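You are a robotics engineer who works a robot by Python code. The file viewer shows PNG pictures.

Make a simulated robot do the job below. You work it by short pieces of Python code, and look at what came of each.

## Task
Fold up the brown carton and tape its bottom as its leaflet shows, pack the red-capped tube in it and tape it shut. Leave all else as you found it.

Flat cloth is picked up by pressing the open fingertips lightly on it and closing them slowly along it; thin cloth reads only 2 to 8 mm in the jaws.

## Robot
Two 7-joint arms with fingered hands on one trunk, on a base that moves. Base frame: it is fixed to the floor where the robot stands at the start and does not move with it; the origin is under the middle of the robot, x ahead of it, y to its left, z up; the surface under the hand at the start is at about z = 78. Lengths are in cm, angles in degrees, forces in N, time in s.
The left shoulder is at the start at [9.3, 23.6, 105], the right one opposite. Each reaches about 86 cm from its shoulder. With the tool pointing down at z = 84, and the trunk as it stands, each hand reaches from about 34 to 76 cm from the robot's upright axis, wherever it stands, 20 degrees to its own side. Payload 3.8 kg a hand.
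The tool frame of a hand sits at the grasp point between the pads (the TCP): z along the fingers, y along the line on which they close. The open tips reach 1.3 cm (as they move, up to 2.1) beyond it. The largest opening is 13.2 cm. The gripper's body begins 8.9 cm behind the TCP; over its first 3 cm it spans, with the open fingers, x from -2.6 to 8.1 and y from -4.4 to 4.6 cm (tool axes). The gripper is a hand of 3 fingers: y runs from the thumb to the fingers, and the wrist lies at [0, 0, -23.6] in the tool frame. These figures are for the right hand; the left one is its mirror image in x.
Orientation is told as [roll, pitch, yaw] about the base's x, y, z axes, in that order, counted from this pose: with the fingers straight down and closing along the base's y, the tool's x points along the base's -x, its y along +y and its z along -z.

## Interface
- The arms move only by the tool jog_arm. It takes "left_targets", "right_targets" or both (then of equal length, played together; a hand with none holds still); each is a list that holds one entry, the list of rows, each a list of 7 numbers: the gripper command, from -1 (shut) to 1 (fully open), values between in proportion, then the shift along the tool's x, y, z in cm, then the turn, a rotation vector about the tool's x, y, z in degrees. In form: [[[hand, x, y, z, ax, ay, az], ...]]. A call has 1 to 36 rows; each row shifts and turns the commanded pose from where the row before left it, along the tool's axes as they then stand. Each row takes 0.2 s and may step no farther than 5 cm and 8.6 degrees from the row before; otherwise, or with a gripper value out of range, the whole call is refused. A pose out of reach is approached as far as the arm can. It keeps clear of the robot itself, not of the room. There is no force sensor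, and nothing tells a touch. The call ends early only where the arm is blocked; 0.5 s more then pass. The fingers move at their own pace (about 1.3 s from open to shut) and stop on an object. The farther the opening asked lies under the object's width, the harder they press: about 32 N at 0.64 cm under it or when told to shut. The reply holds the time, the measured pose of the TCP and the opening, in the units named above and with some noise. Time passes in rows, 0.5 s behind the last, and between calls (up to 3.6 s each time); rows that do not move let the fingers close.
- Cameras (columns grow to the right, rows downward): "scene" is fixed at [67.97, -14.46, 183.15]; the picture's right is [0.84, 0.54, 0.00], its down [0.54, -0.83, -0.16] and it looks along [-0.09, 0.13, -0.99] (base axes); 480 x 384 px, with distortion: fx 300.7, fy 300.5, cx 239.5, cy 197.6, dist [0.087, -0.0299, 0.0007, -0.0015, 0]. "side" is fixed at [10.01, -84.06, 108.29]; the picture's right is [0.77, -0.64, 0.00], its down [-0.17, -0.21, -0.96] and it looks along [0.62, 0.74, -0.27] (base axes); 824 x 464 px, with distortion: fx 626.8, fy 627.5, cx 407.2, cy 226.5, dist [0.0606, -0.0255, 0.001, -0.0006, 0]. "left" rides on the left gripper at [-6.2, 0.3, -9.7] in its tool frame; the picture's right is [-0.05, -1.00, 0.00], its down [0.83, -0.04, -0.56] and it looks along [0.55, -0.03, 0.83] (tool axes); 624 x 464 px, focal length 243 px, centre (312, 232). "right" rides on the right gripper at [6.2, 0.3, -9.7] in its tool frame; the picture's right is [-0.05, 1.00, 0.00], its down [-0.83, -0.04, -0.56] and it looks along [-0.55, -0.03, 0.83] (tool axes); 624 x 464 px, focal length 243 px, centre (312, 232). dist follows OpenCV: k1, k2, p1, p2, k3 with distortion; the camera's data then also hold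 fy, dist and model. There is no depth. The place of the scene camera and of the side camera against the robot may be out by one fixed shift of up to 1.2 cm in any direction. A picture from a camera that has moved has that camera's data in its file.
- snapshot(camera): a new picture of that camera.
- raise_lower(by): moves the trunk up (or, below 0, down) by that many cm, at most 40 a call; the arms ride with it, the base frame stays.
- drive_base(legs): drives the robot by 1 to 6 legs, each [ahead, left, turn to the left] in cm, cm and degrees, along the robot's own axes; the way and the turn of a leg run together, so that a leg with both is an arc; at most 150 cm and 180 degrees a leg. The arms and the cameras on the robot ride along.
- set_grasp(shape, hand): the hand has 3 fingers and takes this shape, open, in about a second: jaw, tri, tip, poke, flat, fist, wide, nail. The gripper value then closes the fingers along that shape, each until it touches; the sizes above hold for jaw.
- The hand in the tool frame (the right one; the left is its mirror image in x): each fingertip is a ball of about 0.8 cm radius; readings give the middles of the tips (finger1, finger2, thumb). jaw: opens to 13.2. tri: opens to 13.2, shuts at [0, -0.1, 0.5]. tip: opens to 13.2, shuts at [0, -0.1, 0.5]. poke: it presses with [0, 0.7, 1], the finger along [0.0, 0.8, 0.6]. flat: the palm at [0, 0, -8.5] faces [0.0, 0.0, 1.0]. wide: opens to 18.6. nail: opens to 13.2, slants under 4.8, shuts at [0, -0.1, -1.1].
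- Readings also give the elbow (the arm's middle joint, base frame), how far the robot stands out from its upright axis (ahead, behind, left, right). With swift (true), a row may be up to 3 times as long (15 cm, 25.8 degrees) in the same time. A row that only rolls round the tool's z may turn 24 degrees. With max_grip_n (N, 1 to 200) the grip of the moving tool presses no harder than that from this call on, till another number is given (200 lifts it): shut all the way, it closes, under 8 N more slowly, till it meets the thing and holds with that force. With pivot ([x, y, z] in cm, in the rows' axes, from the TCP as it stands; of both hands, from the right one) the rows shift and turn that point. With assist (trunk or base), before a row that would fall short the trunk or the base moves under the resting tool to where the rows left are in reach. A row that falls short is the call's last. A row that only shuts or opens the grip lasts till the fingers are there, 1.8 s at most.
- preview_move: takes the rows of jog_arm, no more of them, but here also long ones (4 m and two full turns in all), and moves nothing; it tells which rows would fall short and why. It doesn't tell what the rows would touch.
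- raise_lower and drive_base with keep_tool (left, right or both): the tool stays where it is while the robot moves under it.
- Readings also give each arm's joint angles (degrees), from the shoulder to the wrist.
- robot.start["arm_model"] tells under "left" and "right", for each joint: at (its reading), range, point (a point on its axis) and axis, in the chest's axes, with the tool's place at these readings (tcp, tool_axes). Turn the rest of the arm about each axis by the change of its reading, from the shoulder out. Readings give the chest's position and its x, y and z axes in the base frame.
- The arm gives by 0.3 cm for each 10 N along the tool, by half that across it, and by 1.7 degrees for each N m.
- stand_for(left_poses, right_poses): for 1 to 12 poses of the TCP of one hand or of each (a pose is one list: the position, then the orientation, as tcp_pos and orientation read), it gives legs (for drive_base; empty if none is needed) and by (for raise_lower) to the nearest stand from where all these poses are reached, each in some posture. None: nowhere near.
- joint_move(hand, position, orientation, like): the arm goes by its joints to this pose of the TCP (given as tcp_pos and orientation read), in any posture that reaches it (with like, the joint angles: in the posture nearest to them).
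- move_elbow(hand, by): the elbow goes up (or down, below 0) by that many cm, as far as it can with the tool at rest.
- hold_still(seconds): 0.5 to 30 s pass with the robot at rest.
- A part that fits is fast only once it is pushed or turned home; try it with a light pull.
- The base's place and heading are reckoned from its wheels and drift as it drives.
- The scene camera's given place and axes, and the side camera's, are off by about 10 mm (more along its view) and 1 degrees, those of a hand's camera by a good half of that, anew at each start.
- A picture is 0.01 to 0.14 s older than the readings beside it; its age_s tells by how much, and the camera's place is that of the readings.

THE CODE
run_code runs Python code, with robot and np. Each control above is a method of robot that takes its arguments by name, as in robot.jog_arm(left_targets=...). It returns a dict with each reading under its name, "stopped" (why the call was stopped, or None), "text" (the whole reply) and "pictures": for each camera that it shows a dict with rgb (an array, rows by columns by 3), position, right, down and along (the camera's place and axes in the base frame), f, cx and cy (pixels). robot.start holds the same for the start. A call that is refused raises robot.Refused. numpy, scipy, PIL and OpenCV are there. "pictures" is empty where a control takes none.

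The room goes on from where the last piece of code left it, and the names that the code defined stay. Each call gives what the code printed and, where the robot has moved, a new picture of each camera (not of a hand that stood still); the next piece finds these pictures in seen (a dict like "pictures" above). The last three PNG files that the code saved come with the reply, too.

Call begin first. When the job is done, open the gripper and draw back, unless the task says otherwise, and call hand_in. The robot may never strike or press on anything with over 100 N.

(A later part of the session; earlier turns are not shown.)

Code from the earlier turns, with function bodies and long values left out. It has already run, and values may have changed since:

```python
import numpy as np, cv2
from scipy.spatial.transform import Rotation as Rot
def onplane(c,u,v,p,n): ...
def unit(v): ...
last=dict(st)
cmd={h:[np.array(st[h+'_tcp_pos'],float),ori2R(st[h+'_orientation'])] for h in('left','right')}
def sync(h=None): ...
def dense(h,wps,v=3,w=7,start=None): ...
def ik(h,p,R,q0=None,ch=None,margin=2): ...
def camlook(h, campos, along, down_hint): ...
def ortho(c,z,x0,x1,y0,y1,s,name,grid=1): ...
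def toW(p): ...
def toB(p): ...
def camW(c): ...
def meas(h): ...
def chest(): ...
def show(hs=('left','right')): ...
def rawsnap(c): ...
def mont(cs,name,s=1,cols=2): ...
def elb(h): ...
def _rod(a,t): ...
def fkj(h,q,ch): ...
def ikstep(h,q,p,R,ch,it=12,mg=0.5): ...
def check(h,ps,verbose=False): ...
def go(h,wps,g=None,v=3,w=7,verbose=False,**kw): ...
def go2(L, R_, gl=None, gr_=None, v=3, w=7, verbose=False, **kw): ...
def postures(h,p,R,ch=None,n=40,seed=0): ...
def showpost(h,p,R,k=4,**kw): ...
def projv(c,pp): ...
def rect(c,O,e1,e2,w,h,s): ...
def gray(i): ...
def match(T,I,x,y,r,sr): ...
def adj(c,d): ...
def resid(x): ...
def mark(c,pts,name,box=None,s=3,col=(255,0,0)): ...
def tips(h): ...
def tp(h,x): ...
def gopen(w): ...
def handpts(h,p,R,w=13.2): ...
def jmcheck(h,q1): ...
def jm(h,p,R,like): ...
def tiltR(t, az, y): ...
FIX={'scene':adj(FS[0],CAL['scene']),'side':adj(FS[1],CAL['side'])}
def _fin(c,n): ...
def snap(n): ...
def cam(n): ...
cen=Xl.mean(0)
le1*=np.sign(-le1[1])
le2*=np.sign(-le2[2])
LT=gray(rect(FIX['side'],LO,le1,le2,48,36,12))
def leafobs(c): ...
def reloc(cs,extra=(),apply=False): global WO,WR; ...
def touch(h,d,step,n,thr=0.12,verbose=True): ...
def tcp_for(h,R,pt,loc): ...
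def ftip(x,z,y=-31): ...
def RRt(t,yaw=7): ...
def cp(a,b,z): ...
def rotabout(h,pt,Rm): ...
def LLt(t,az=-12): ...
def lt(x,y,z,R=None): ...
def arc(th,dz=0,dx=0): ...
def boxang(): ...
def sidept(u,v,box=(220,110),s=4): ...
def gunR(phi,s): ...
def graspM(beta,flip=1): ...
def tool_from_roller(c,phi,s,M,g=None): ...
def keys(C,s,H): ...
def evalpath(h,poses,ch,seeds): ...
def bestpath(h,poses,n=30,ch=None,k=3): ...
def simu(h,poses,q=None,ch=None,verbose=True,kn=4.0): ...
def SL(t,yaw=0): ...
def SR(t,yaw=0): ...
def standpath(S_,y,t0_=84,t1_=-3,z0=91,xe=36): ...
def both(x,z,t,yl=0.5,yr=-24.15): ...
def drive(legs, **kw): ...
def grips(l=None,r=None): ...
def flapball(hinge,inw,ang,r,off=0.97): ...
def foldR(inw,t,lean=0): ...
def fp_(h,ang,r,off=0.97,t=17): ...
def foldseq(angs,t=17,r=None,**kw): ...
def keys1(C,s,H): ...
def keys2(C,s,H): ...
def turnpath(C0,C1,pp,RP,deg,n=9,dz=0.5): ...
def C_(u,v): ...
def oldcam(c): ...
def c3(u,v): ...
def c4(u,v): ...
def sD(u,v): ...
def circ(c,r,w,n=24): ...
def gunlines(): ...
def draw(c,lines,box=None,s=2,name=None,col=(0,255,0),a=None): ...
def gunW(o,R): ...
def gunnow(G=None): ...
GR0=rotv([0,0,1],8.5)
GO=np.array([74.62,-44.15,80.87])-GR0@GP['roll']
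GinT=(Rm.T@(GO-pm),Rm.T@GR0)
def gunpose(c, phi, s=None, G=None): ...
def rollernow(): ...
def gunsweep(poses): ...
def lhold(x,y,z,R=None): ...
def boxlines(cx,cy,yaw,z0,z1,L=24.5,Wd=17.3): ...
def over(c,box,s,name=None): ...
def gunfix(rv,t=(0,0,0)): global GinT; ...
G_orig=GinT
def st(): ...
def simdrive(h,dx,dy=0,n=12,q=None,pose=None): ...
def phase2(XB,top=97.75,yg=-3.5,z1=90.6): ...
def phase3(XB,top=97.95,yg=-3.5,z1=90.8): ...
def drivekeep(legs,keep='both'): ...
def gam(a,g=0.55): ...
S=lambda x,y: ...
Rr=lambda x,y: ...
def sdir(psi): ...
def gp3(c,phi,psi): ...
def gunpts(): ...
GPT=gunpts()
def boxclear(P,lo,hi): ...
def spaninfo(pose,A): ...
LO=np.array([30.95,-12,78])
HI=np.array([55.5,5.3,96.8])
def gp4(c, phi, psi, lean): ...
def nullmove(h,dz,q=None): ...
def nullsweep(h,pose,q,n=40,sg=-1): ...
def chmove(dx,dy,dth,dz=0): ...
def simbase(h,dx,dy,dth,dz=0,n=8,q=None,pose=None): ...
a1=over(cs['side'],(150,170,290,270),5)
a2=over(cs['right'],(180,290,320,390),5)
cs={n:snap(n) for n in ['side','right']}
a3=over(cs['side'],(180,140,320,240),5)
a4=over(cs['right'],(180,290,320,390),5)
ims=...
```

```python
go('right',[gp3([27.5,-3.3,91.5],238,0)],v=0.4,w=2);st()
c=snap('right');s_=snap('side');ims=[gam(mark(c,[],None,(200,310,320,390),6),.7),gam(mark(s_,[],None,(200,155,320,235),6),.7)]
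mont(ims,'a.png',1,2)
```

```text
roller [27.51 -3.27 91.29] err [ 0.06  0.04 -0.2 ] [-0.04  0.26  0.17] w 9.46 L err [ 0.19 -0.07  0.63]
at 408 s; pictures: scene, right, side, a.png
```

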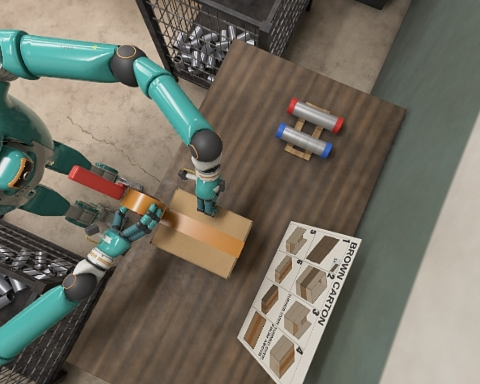

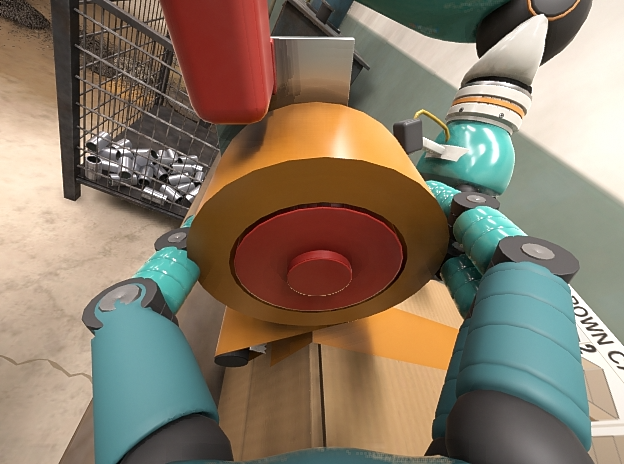

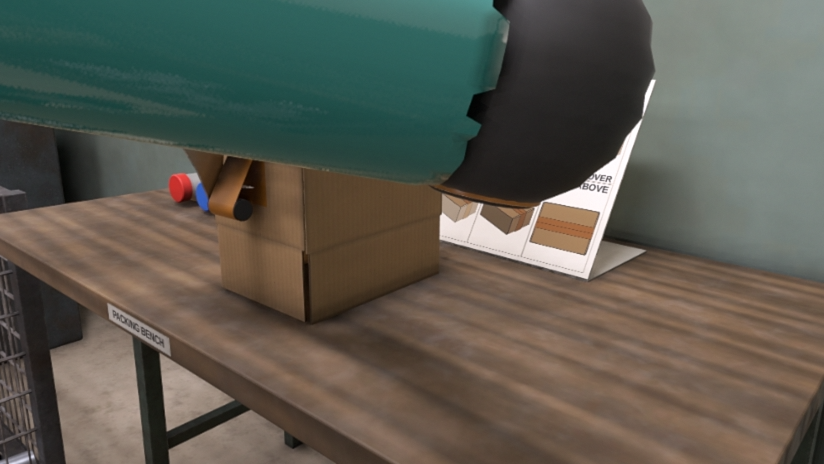

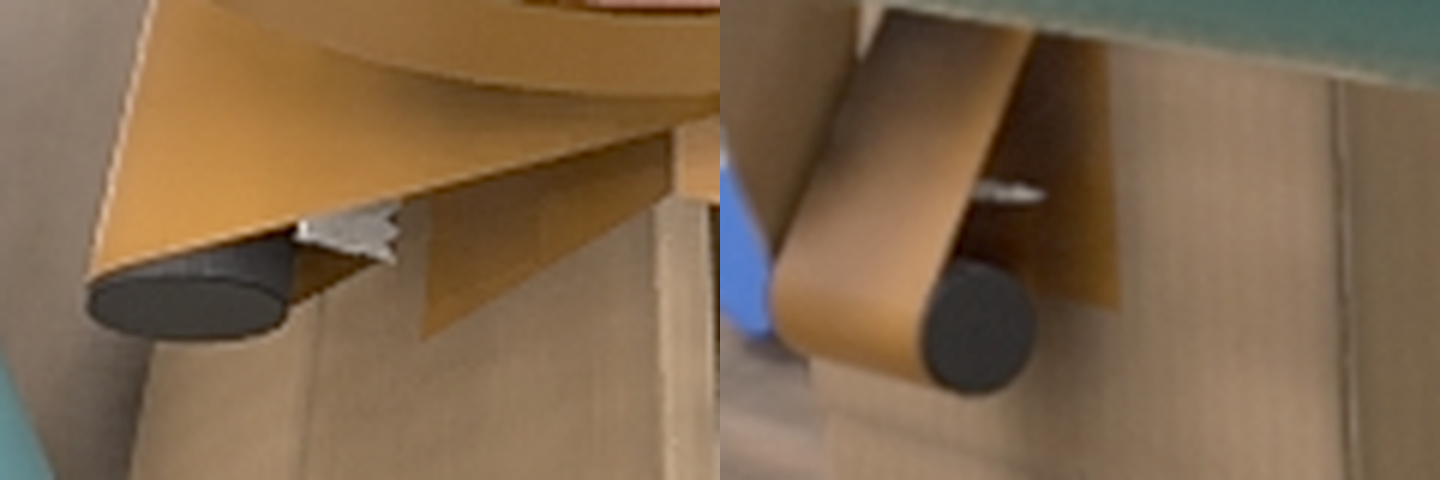

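```python
p,R=cmd['left']
go('left',[(p+[0,0,2],R),(p+[-4,10,10],R)],v=2)
go('right',[gp3([25.5,-3.3,93],236,0),gp3([25.5,-6,102],240,0),gp3([32,-20,104],262,0)],v=2.5,w=5,verbose=True);st();show()
cs={n:snap(n) for n in ['side','right','scene','left']}
over(cs['side'],(180,100,460,340),3.5,'a.png');mark(cs['scene'],[],'b.png',(130,170,280,300),6)
print(GO,GR0);print(G_orig);print(GinT)
```

```text
sim right maxerr 0.01 min elbow z 109 min wrist z 108 end elbow [  8. -54. 114.] qend [ 88.  65. -49.  73. 154. -64.   8.] margins [ 79.  79.  84.  31.  10.  51. 164.]
roller [ 32.21 -20.04 103.94] err [ 0.26 -0.05 -0.07] [0.07 0.24 0.06] w 9.46 L err [ 0.18 -0.08 -0.1 ]
left [ 39.09  13.38 107.48] ori [  28.5    9.2 -174.9] w 0.0 err [ 0.18 -0.08 -0.1 ] 0.1 J [97, 62, -47, 65, 104, -90, -60] elb [  8.  33. 117.]
right [ 36.74 -20.11 115.19] ori [ 47.6  72.8 -43.9] w 9.46 err [ 0.26 -0.05 -0.07] 0.3 J [83, 59, -36, 71, 143, -68, 14] elb [  9. -53. 111.]
t 413.5 stopped None base [-9.79, -30.95, 8.3] chest [-21.8  -10.06 113.63]
[ 69.12 -47.66  80.87] [[ 0.99 -0.15  0.  ]
 [ 0.15  0.99  0.  ]
 [ 0.    0.    1.  ]]
(array([ 5.78, -2.6 , -1.54]), array([[-0.96, -0.  , -0.27],
       [-0.  ,  1.  ,  0.  ],
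       [ 0.27,  0.  , -0.96]]))
(array([ 6.07, -2.1 , -1.23]), array([[-0.98, -0.08, -0.21],
       [-0.08,  1.  ,  0.  ],
       [ 0.21,  0.02, -0.98]]))
at 413 s; pictures: scene, right, left, side, a.png, b.png
```

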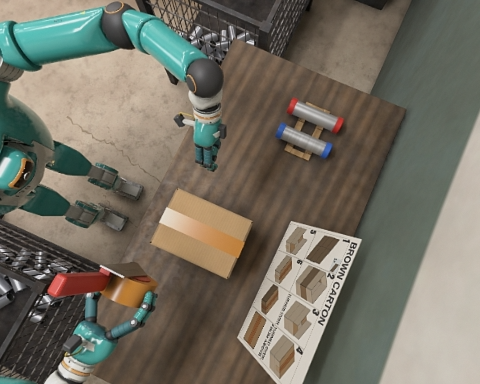

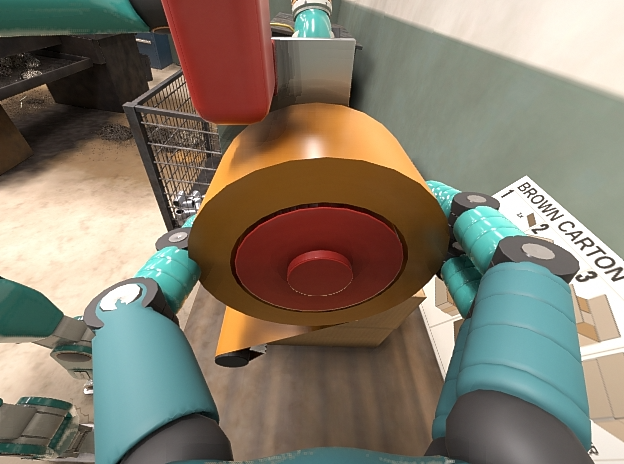

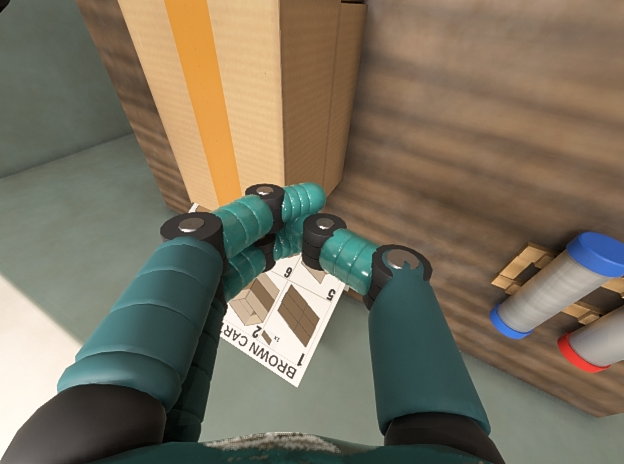

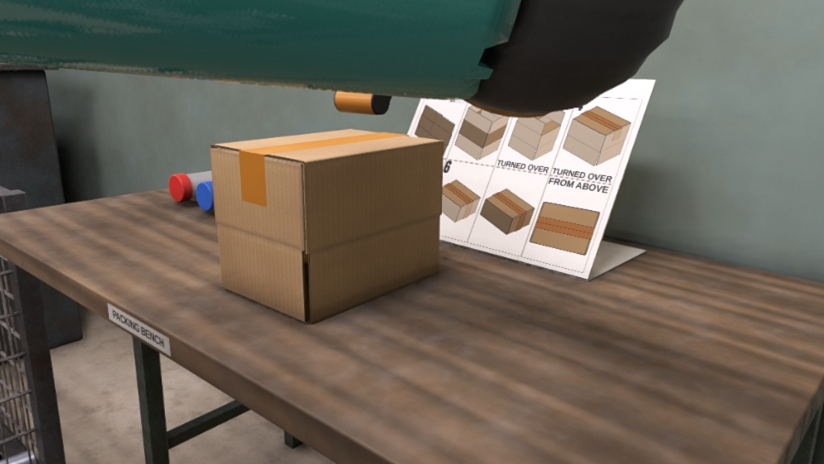

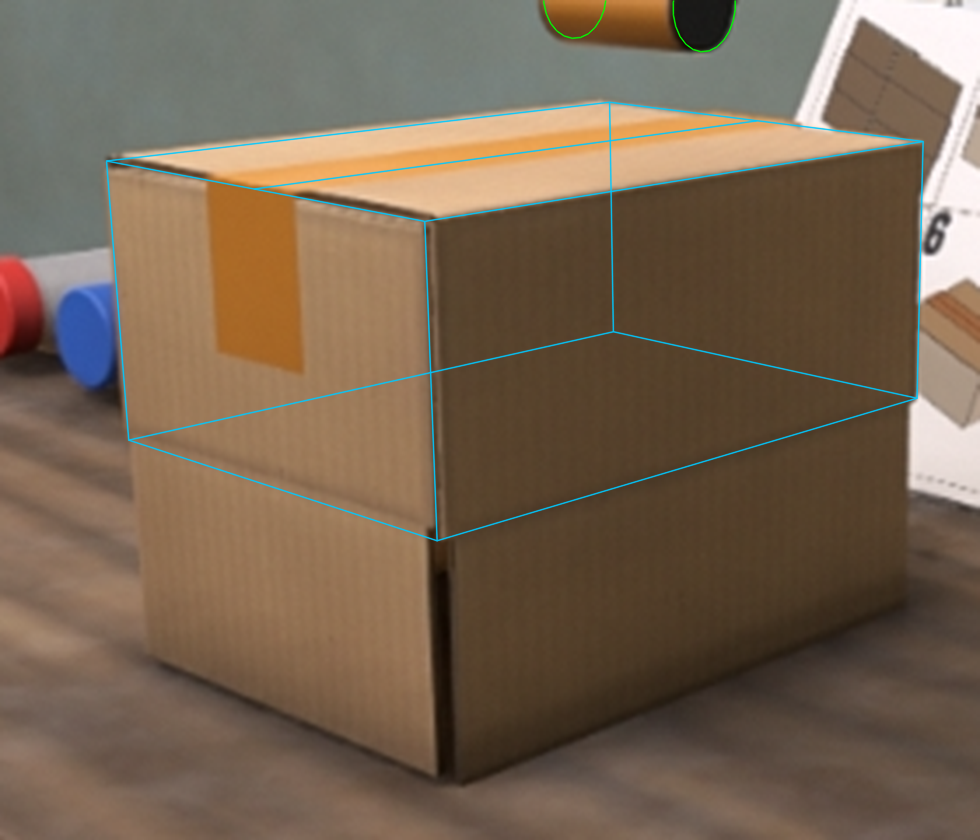

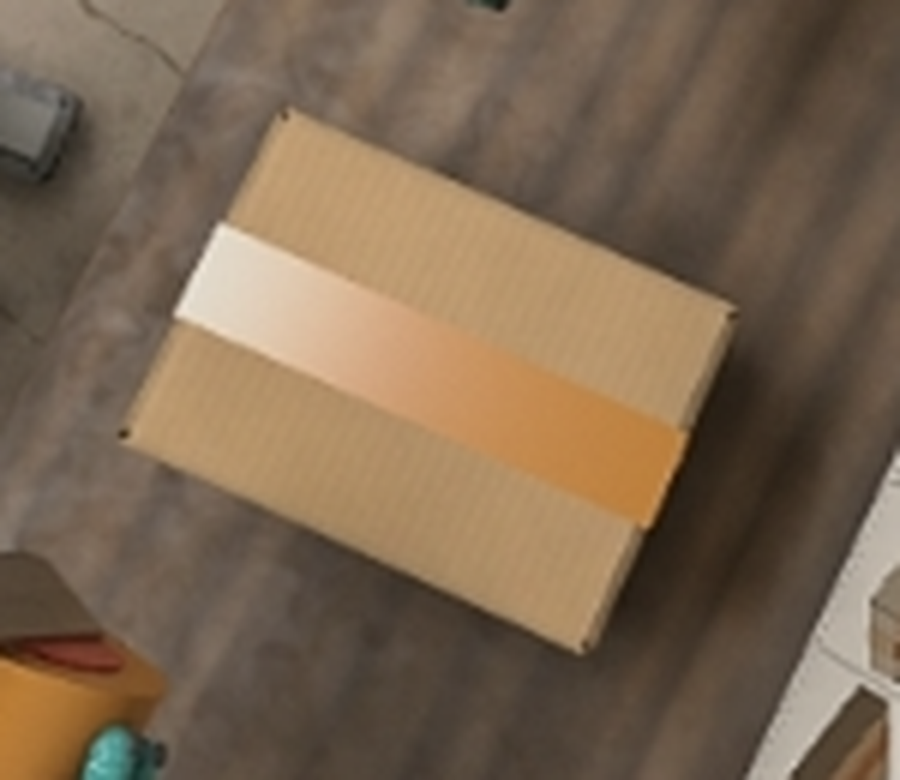

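```python
go('left',[(np.array([22,22,108]),SL(15))],v=3,verbose=True)
drive([[26,0,0]]);show()
Rpl=GR0@GinT[1].T;ppl=GO-Rpl@GinT[0];print(ppl,Rpl)
wps=[(np.array([64,-30,112]),None),(ppl+[-6,0,18],Rpl),(ppl+[0,0,6],Rpl)]
ps=dense('right',wps,3,6);o=simu('right',ps);gunsweep(ps);print(o['Q'][::3].round(0))
```

```text
sim left maxerr 0.00 min elbow z 118 min wrist z 129 end elbow [ -4.  42. 122.] qend [ 94.  91. -47. 115.  99. -96. -42.] margins [ 74.  56. 100.  29.  61.  19. 116.]
left [ 48.34  22.42 107.93] ori [  0.   14.8 179.8] w 0.0 err [0. 0. 0.] 0.0 J [91, 90, -45, 114, 98, -96, -42] elb [ 22.  43. 121.]
right [ 62.99 -19.69 115.16] ori [ 47.2  72.8 -44.3] w 9.46 err [0. 0. 0.] 0.0 J [82, 59, -37, 71, 143, -68, 13] elb [ 35. -52. 111.]
t 418.2 stopped None base [15.77, -27.07, 8.1] chest [  4.32  -9.62 113.84]
[ 74.65 -44.19  80.93] [[-0.95 -0.23  0.2 ]
 [-0.23  0.97  0.05]
 [-0.21  0.   -0.98]]
sim right maxerr 1.91 min elbow z 110 min wrist z 110 end elbow [ 40. -42. 112.] qend [  96.   42.  -69.   21.   91.  -75. -105.] margins [59. 65. 78.  1. 19.  0. 67.]
gun box [ 48.4 -50.5  84.5] [ 87.2 -19.8 132.9]
[[  81.   60.  -35.   68.  144.  -72.   11.]
 [  78.   61.  -33.   56.  145.  -84.    4.]
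 [  91.   55.  -39.   35.  135. -102.  -14.]
 [ 106.   45.  -51.    3.  123. -114.  -43.]
 [ 109.   44.  -56.    3.  115. -114.  -59.]
 [ 111.   43.  -60.    3.  107. -113.  -75.]
 [ 109.   45.  -65.   11.  102. -106.  -85.]
 [ 103.   58.  -66.   43.   99.  -95.  -81.]
 [ 100.   65.  -67.   61.   92.  -85.  -84.]
 [  96.   55.  -69.   45.   90.  -78.  -92.]]
at 418 s; pictures: scene, right, left, side
```

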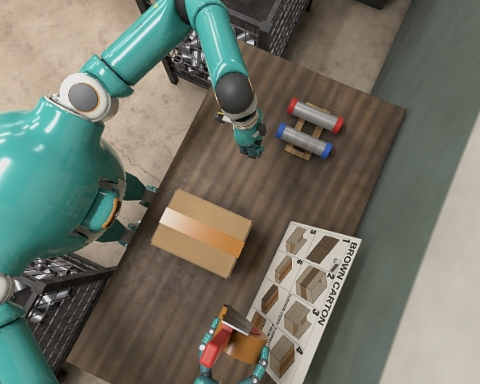

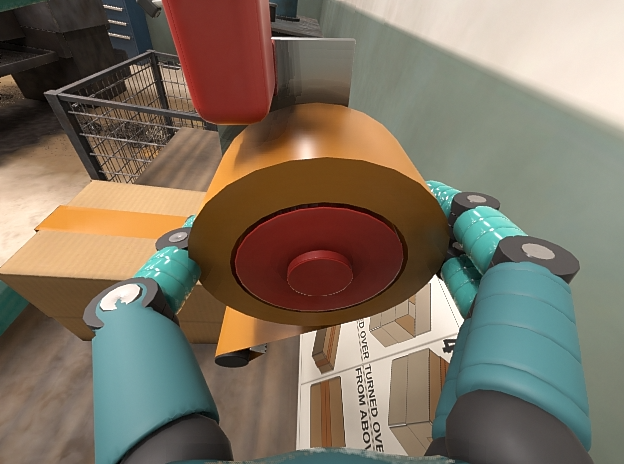

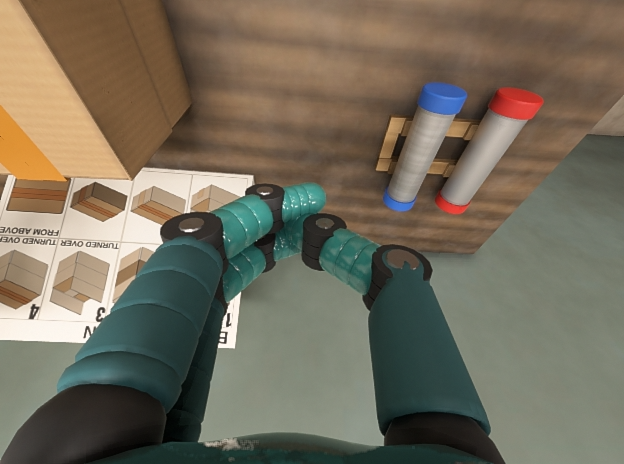

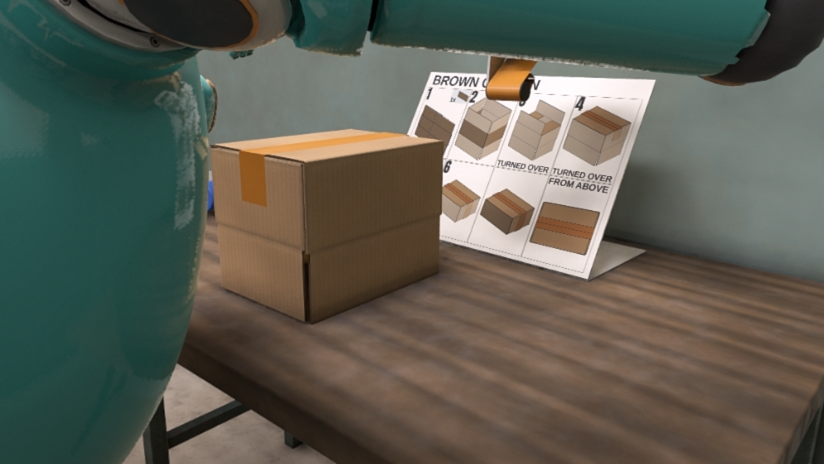

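```python
def slerp(Ra,Rb,f): return Rot.from_rotvec(Rot.from_matrix(Rb@Ra.T).as_rotvec()*f).as_matrix()@Ra
def leafclear(P):
    # distance to the leaning leaflet (a rectangle)
    a=np.array([66.5,-29.5,78]);e1=np.array([0,1.,0]);e2=unit(np.array([14,0,26.]));d=P-a
    s=np.clip(d@e1,0,44);t=np.clip(d@e2,0,30);return np.linalg.norm(d-s[:,None]*e1-t[:,None]*e2,axis=1).min()
def gunall(ps): return np.concatenate([p+R@GinT[0]+np.vstack([GPT[::3],[[-13,0,0],[-6,0,0]]])@(R@GinT[1]).T for p,R in ps])
R0=cmd['right'][1];ppl2=ppl+[-1.2,0,0]
wps=[(np.array([55,-24,109]),R0),(np.array([54,-33,103]),slerp(R0,Rpl,.5)),(np.array([58,-43,96]),Rpl),(ppl2+[0,0,6],Rpl)]
ps=dense('right',wps,3,6);o=simu('right',ps);P=gunall(ps);print(o['Q'][::3].round(0));print('leaflet',leafclear(P),'box',boxclear(P,LO,HI),P.min(0),P.max(0))
simu('right',[(ppl2,Rpl)],q=o['q']);
```

```text
sim right maxerr 0.01 min elbow z 108 min wrist z 110 end elbow [ 39. -46. 111.] qend [ 89.  47. -53.  35.  77. -79. -98.] margins [81. 69. 94. 33. 17. 16. 74.]
[[ 77.  62. -35.  77. 144. -66.  13.]
 [ 61.  70. -28.  92. 147. -62.   9.]
 [ 66.  69. -29.  85. 141. -76.  -0.]
 [ 72.  69. -32.  80. 134. -87. -11.]
 [ 76.  69. -34.  78. 126. -95. -21.]
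 [ 79.  70. -37.  80. 118. -98. -33.]
 [ 81.  71. -41.  82. 109. -99. -45.]
 [ 81.  74. -43.  87. 100. -96. -55.]
 [ 78.  77. -45.  94.  90. -90. -64.]
 [ 79.  70. -49.  82.  82. -86. -74.]
 [ 85.  55. -52.  52.  78. -81. -89.]]
leaflet 9.131792414668363 box 7.344819260827042 [ 37.39 -49.81  83.77] [ 85.99 -17.61 132.09]
sim right maxerr 0.00 min elbow z 108 min wrist z 104 end elbow [ 39. -44. 108.] qend [  86.   42.  -54.   27.   77.  -72. -102.] margins [84. 65. 93. 25. 87. 43. 70.]
at 418 s; pictures: none, as the robot has not moved
```

```python
GUNPATH=wps
go('right',wps,v=2.5,w=5);st();show(['right'])
cs={n:snap(n) for n in ['side','right','scene','left']}
over(cs['side'],(560,130,824,330),4,'a.png');over(cs['right'],(100,20,520,440),2,'b.png')
reloc([cs['left'],cs['right']])
```

```text
roller [ 71.41 -44.48  75.11] err [0.04 0.07 0.12] [ 65.54  68.08 -50.77] w 9.47 L err [-0.07  0.11  0.1 ]
right [ 73.5  -44.12  87.05] ori [  0.4 -12.   13.2] w 9.47 err [0.04 0.07 0.12] 107.3 J [88, 46, -48, 34, 72, -80, -98] elb [ 39. -45. 110.]
t 427.5 stopped None base [15.81, -27.06, 8.1] chest [  4.31  -9.62 113.86]
Traceback (most recent call last):
  File "code136", line 5, in <module>
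    reloc([cs['left'],cs['right']])
    ~~~~~^^^^^^^^^^^^^^^^^^^^^^^^^^
  File "code28", line 27, in reloc
    s=least_squares(f,np.zeros(4),loss='soft_l1');x=s.x
  File "code28", line 26, in f
    return np.r_[np.concatenate([projv(c,(Rz@(np.array(p)-cp)+cp+t)[None])[0]-uv for c,p,uv in ob]),x[2]/0.3,x[3]/0.05]
                 ~~~~~~~~~~~~~~^^^^^^^^^^^^^^^^^^^^^^^^^^^^^^^^^^^^^^^^^^^^^^^^^^^^^^^^^^^^^^^^^^^^
ValueError: need at least one array to concatenate
at 427 s; pictures: scene, right, side, a.png, b.png
```

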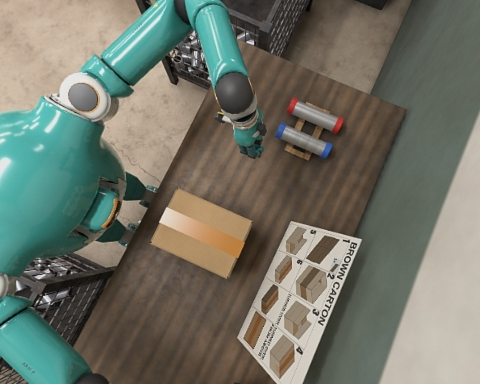

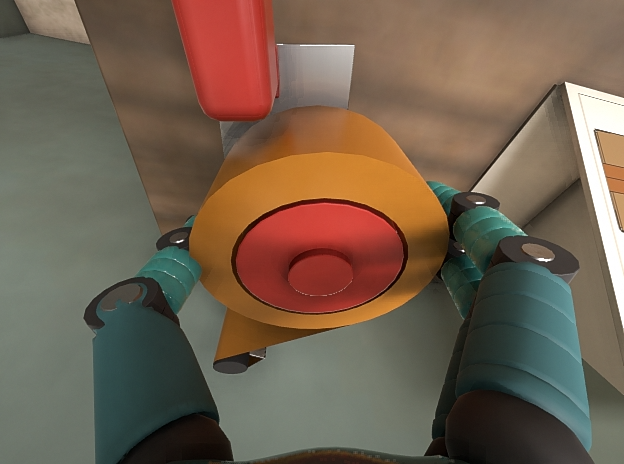

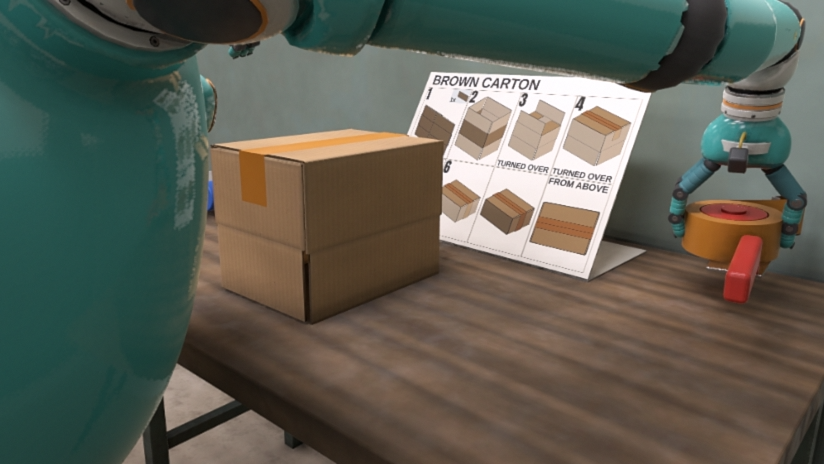

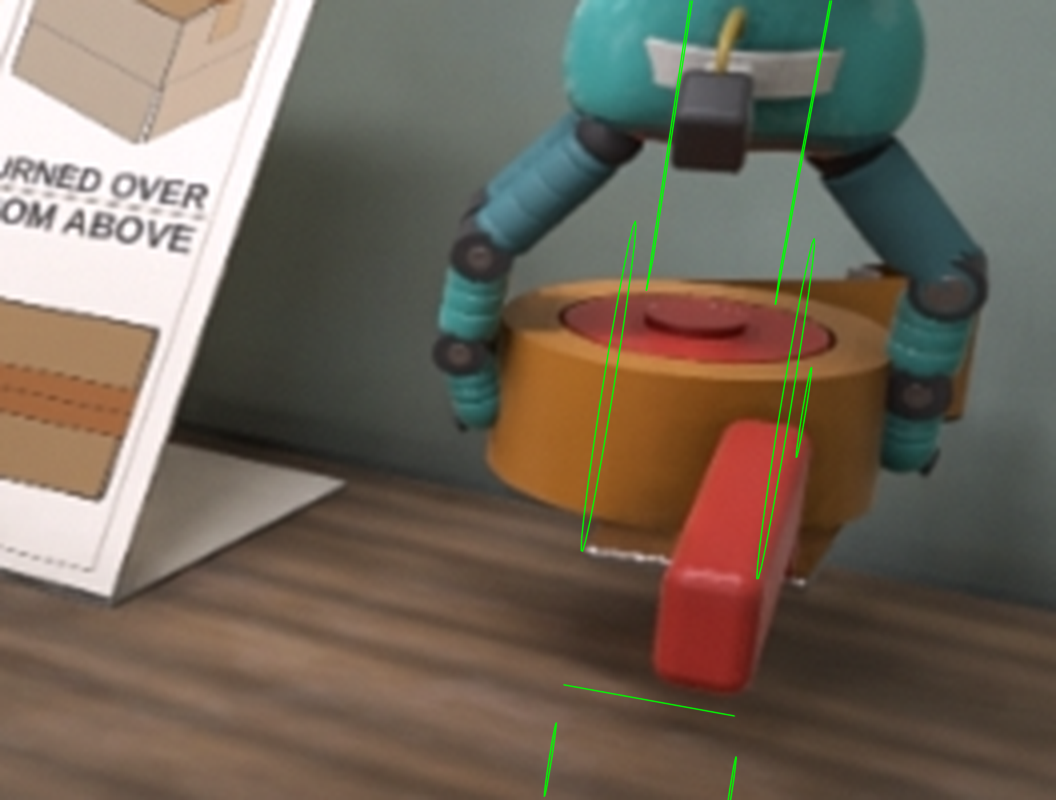

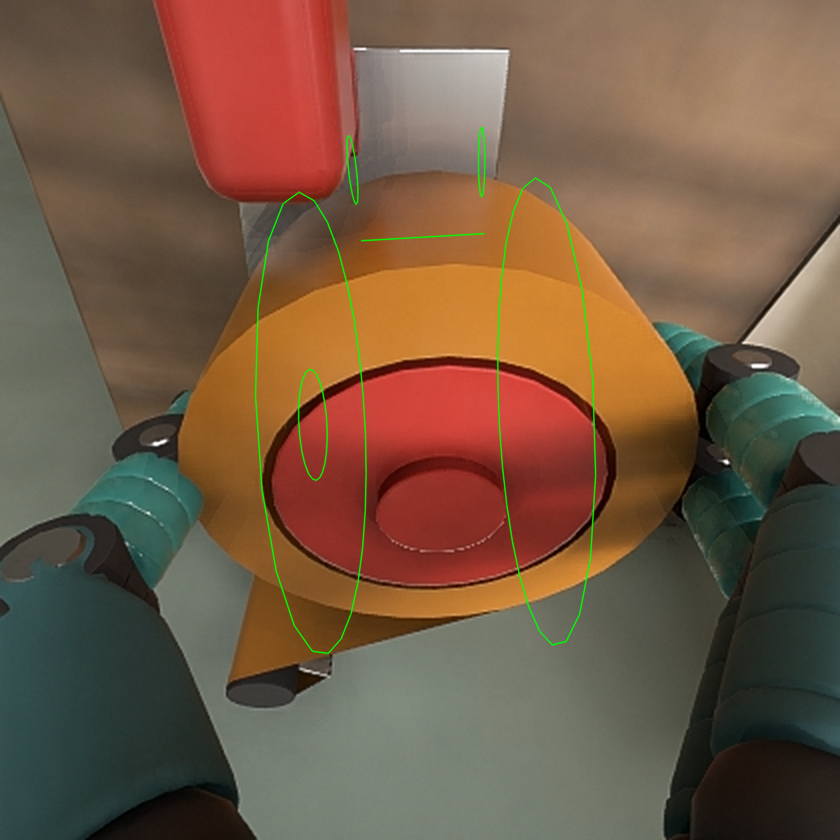

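```python
R0=np.diag([-1.,1,-1])
import types,builtins
used={}
def names(co):
    s=set(co.co_names)
    for c in co.co_consts:
        if isinstance(c,types.CodeType): s|=names(c)
    return s
for n,f in list(globals().items()):
    if isinstance(f,types.FunctionType) and f.__code__.co_filename.startswith('code'):
        for g in names(f.__code__):
            if g in globals() and not isinstance(globals()[g],(types.FunctionType,types.ModuleType,type)): used.setdefault(g,[]).append(n)
for g,v in used.items(): print(g,v[:5],str(globals()[g]).replace('\n',' ')[:70])
st();show()
```

```text
last ['st', 'upd', 'meas', 'show', 'chest'] {'stopped': None, 'text': "t: 427.5\nleft_tcp_pos: [57.4, 10.76, 108.0
T ['st', 'ray', 'proj', 'R2ori', 'meas'] [[125.98 125.98 125.97 ... 131.68 131.5  131.42]  [125.95 125.95 125.9
cmd ['st', 'sync', 'show', 'dense', 'play'] {'left': [array([ 48.34,  22.42, 107.93]), array([[ 0.97, -0.  ,  0.26
cs ['S', 'Rr'] {'side': {'position': array([-10.81, -64.44, 108.69]), 'right': array(
R0 ['ori2R', 'R2ori'] [[-1.  0.  0.]  [ 0.  1.  0.]  [ 0.  0. -1.]]
WR ['meas', 'chest', 'toW', 'toB', 'camW'] [[ 0.99 -0.13  0.  ]  [ 0.13  0.99  0.  ]  [ 0.    0.    1.  ]]
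grip ['play', 'mv', 'path', 'prev', 'go'] {'left': -1, 'right': -1}
robot ['play', 'prev', 'snap', 'rawsnap', 'jm'] <__main__.Robot object at 0x7fe8423b4980>
AM ['fk', 'ik'] {'left': {'at': [100.1, 80.72, -40.59, 104.27, -78.46, 112.78, -38.94]
r_ ['ik', 'ikstep', 'resid', 'reloc', 'nullsweep'] (1, 0, 160, 60, 5, array([ 97.,  27., -37.,  20., 144., -62.,   7.]), 
x ['ik', 'reloc'] 29.85
g3 ['c3'] {'position': array([ 69.24, -47.7 , 108.84]), 'right': array([ 0.5 , -
g4 ['c4'] {'position': array([ 77.  , -47.52, 101.72]), 'right': array([-0.14, -
WO ['toW', 'toB', 'reloc'] [ 12.36 -17.69   0.  ]
AMn ['fkj', 'ikstep', 'simu', 'postures'] {'left': {'ax': [array([ 0.  , -0.96, -0.3 ]), array([-0.18, -0.29,  0
ELMIN ['check', 'showpost', 'bestpath'] 91
obs ['resid'] [(1, 0, array([403.27, 123.73])), (2, 0, array([289.81,  77.15])), (3,
ouv ['resid'] [[403.27 123.73]  [289.81  77.15]  [351.98 139.  ]  [341.17 389.18]  [
ok_ ['resid'] [ 1  2  3  4  5  6  7  8  9 10 11  1  2  3  4  5  6  9 10 11  1  2  6 
oi ['resid'] [ 0  0  0  0  0  0  0  0  0  0  0  1  1  1  1  1  1  1  1  1  2  2  2 
VV ['resid'] [{'position': array([ 45.83, -21.97, 112.17]), 'right': array([-0., -1
seen ['cam'] {'scene': {'position': array([ 67.97, -14.45, 183.15]), 'right': array
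FIX ['_fin'] {'scene': {'position': array([ 55.5 ,  -0.73, 183.45]), 'right': array
CAL ['_fin', 'oldcam'] {'left': array([ 0.56,  0.01, -0.58, -0.78,  0.52, -0.75]), 'right': a
le2 ['leafobs'] [-0.51  0.01 -0.86]
LF ['leafobs'] [array([421,  90]), array([316,  54]), array([170,  53]), array([172, 
LO ['leafobs', 'spaninfo'] [ 30.95 -12.    78.  ]
le1 ['leafobs'] [-0.02 -1.    0.  ]
LT ['leafobs'] [[126.99 126.92 126.76 ... 132.62 132.79 132.87]  [127.11 127.03 126.8
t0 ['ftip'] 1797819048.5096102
p0 ['ftip'] [ 33.22 -19.01  81.6 ]
cb ['cp', 'chmove'] [-23.91 -10.13   0.  ]
H0 ['cp'] [ 40.7 -15.6   0. ]
ca ['cp'] [0.98 0.2  0.  ]
RL ['lt'] [[-0.21 -0.37  0.91]  [-0.98  0.08 -0.19]  [-0.   -0.93 -0.37]]
fl ['lt'] [0.04 2.48 1.6 ]
th0 ['arc'] 7.569951103798628
pr0 ['arc'] [ 35.6 -31.   82.6]
ROL ['tool_from_roller'] [16.27 -2.91]
GU ['tool_from_roller'] -2.5
sc ['C_'] {'position': array([ 55.5 ,  -0.73, 183.45]), 'right': array([ 0.91,  
HG ['fp_'] {'left': (array([43.3,  5.1, 97.1]), array([ 0., -1.,  0.])), 'right':
FL ['fp_'] {'left': array([0.  , 2.35, 1.6 ]), 'right': array([0.  , 2.25, 1.6 ])
sd ['sD'] {'position': array([-10.81, -64.44, 108.69]), 'right': array([ 0.67, -
GP ['gunlines', 'gunpose', 'rollernow', 'gunfix', 'gunpts'] {'roller': array([16.52, -3.39,  0.  ]), 'roll': array([5.96, 2.66, 0.
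GinT ['gunnow', 'gunpose', 'gunsweep', 'gunfix', 'spaninfo'] (array([ 6.07, -2.1 , -1.23]), array([[-0.98, -0.08, -0.21],        [-
SD ['gunpose'] [-1.  0.  0.]
RH ['lhold'] [[ 0.97  0.    0.26]  [ 0.01 -1.   -0.04]  [ 0.26  0.04 -0.97]]
BX ['over'] [43.2, -3.25, 0.5, 86.75, 96.95]
HI ['spaninfo'] [55.5  5.3 96.8]
GPT ['spaninfo', 'gunall'] [[17.77 -3.39  2.7 ]  [17.73 -3.07  2.7 ]  [17.6  -2.77  2.7 ]  ...  [
psi ['f'] -24
A ['f'] [30.95 -3.2  92.3 ]
ch ['chmove'] (array([-21.91, -10.13, 113.6 ]), array([[ 0.95, -0.02,  0.32],       
roller [ 84.8  -48.51  86.98] err [0.04 0.07 0.12] [ 0.21 -0.05 -0.04] w 9.47 L err [-0.07  0.11  0.1 ]
left [ 48.27  22.53 108.03] ori [  0.   14.9 179.7] w 0.0 err [-0.07  0.11  0.1 ] 0.1 J [91, 90, -45, 114, 98, -96, -42] elb [ 22.  43. 121.]
right [ 73.5  -44.12  87.05] ori [  0.4 -12.   13.2] w 9.47 err [0.04 0.07 0.12] 0.2 J [88, 46, -48, 34, 72, -80, -98] elb [ 39. -45. 110.]
t 427.5 stopped None base [15.81, -27.06, 8.1] chest [  4.31  -9.62 113.86]
at 427 s; pictures: none, as the robot has not moved
```

```python
import linecache,re
BLO,BHI=LO.copy(),HI.copy()
LO=cen-le1*24-le2*18;print(LO,cen)
print('template diff',np.abs(gray(rect(FIX['side'],LO,le1,le2,48,36,12))-LT).mean())
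def spaninfo(*a): raise Exception('unused')
cs={n:snap(n) for n in ['side','right','left']}
over(cs['side'],(560,130,824,330),4,'a.png');over(cs['right'],(100,20,520,440),2,'b.png')
try: reloc([cs['left'],cs['right']])
except Exception as e: print(e)
```

```text
[ 83.43  15.65 106.43] [73.85 -8.18 90.93]
template diff 0.0
reloc n 34 dx,dy,dyaw,dz [ 0.75  0.79 -1.48  0.01] res 0.69
at 427 s; pictures: a.png, b.png
```

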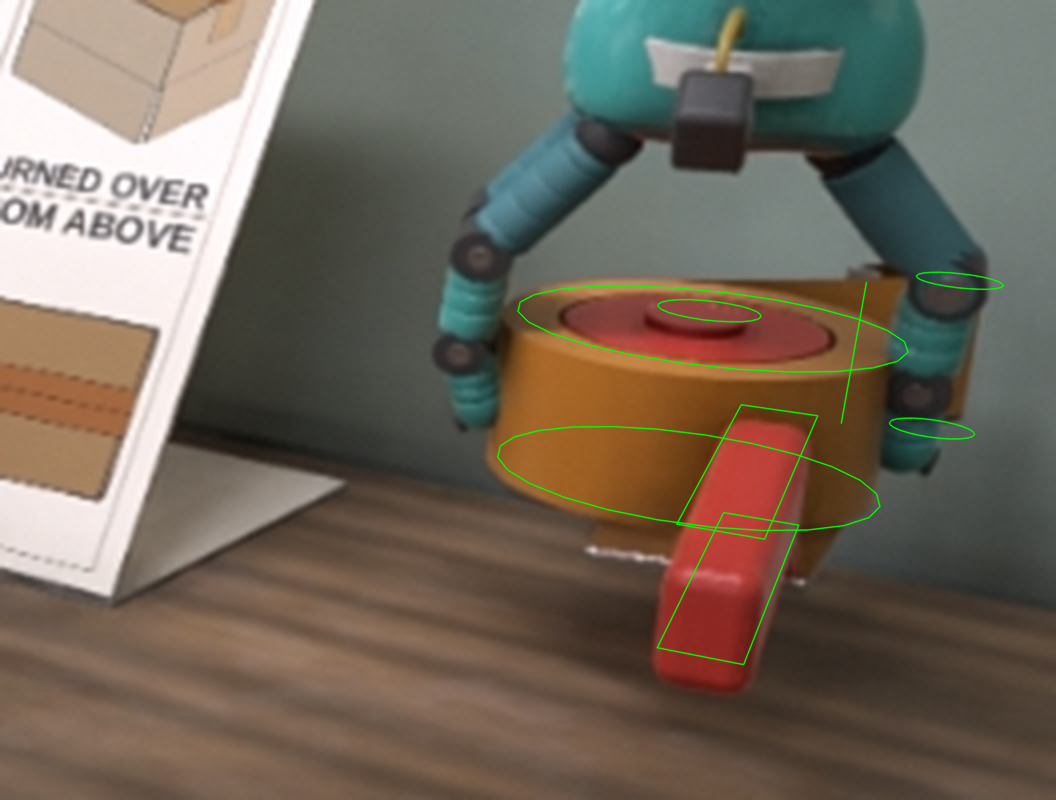

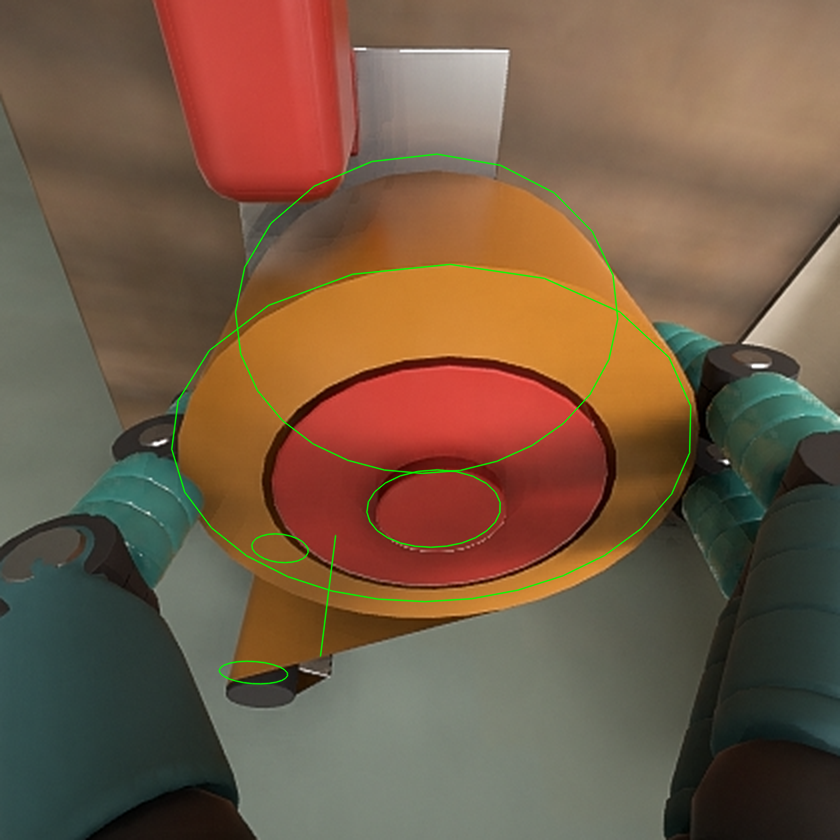

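```python
gunfix([0,-3,0])
Rpl=GR0@GinT[1].T;ppl2=GO+[-1.2,-0.2,0]-Rpl@GinT[0]
go('right',[(ppl2+[0,0,1.0],Rpl)],v=1.2,w=2);st()
for dz in (0.4,0.05,-0.2):
    go('right',[(ppl2+[0,0,dz],Rpl)],v=.4);st()
    if meas('right')[0][2]-cmd['right'][0][2]>0.25: break
cs={n:snap(n) for n in ['side','right']}
over(cs['side'],(620,170,824,350),5,'a.png')
```

```text
roller [ 84.64 -48.57  82.83] err [-0.12  0.18  0.87] [ 0.39 -0.61  0.11] w 9.47 L err [-0.09  0.11  0.1 ]
roller [ 84.74 -48.65  82.23] err [-0.02  0.11  0.85] [ 0.3  -0.63  0.09] w 9.47 L err [-0.08  0.07  0.09]
at 430 s; pictures: scene, right, side, a.png
```

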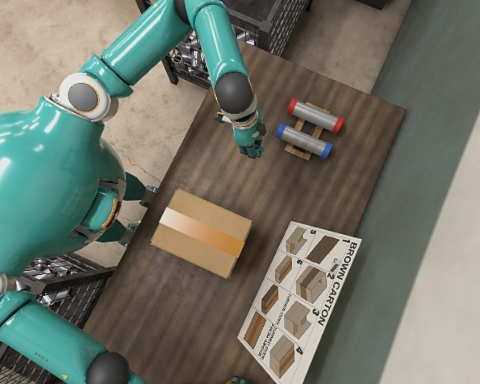

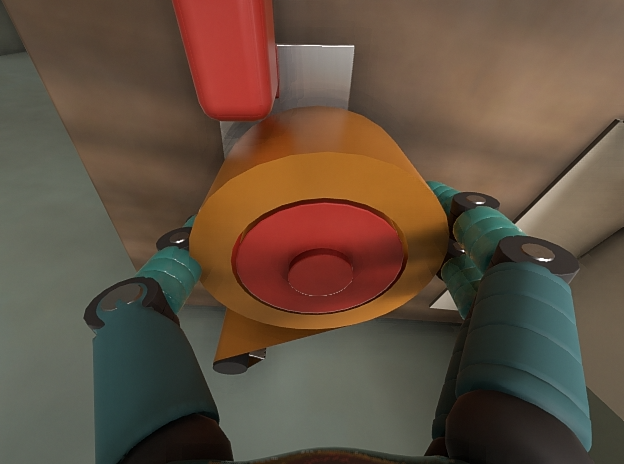

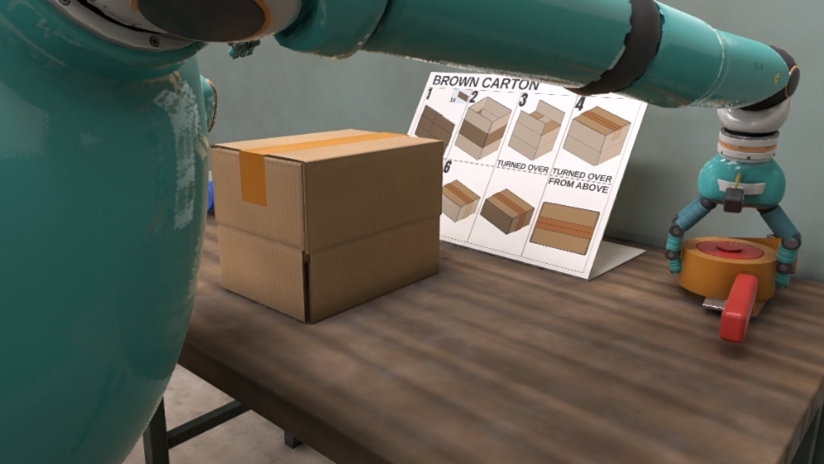

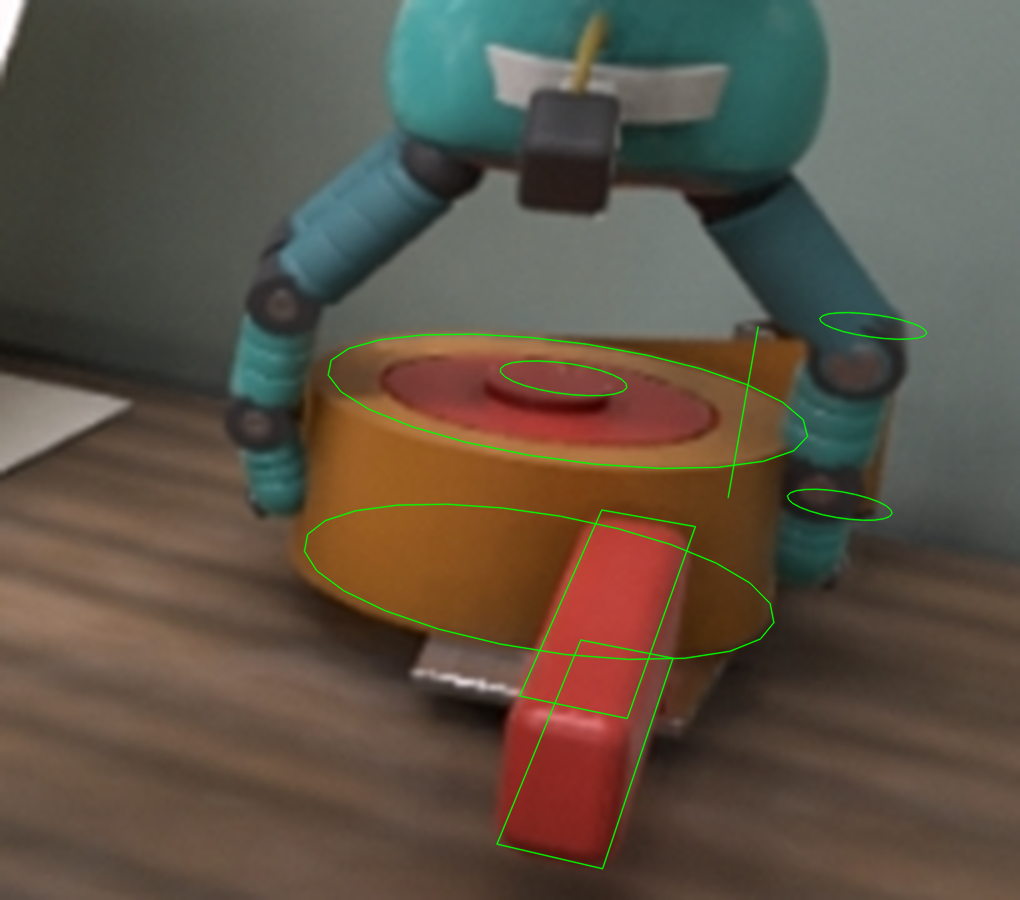

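```python
show(['right']);print(last['text'][:1500])
sync('right')
for k in range(6):
    p,R=cmd['right'];z0=meas('right')[0][2]
    go('right',[(p+[0,0,-0.4],R)],v=.4);st()
    if z0-meas('right')[0][2]<0.2: break
cs={n:snap(n) for n in ['side','right']}
over(cs['side'],(620,170,824,350),5,'a.png')
```

```text
right [ 73.44 -44.28  82.18] ori [ 0.6 -9.6 13.3] w 9.47 err [-0.02  0.11  0.85] 0.7 J [90, 36, -42, 13, 65, -76, -109] elb [ 40. -40. 110.]
t 429.5 stopped None base [15.81, -27.06, 8.1] chest [  4.29  -9.66 113.86]
t: 429.5
left_tcp_pos: [57.39, 10.72, 108.02]
left_orientation: [0.0, 14.8, -172.9]
left_width: 0.0
left_shape: jaw
left_fingertips: [[-1.19, -0.29, 0.09], [1.2, 0.09, 0.22], [0.06, 0.27, -0.04]]
left_joint angles: [90.8, 90.2, -44.8, 114.5, 98.5, -96.4, -42.1]
left_elbow: [28.8, 27.39, 121.36]
right_tcp_pos: [90.81, -52.33, 82.18]
right_orientation: [0.6, -9.6, 20.6]
right_width: 9.47
right_shape: jaw
right_fingertips: [[1.16, 5.62, 0.47], [-1.19, 5.73, 0.46], [0.06, -5.91, 0.45]]
right_joint angles: [90.5, 35.9, -41.6, 13.4, 65.2, -76.0, -109.0]
right_elbow: [57.37, -52.71, 109.61]
right joints allow a turn about the tool's z of: [280.0, -60.0]
trunk travel left (down, up): [-43.6, 4.6]
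robot x, y, heading: [15.81, -27.06, 8.1]
stands out: [72.8, 28.0, 58.6, 43.7]
chest position: [17.84, -26.73, 113.86]
chest axes: [[0.9405, 0.1364, -0.3111], [-0.1435, 0.9897, 0.0003], [0.3079, 0.0443, 0.9504]]
roller [ 84.4  -48.59  81.63] err [-0.35  0.05 -0.2 ] [0. 0. 0.] w 9.47 L err [-0.09  0.09  0.09]
roller [ 84.33 -48.47  81.32] err [-0.41  0.18 -0.09] [-0.02  0.1   0.  ] w 9.47 L err [-0.09  0.1   0.1 ]
roller [ 84.33 -48.48  81.31] err [-0.41  0.17  0.3 ] [-0.02  0.1   0.  ] w 9.47 L err [-0.09  0.09  0.1 ]
at 431 s; pictures: scene, right, side, a.png
```

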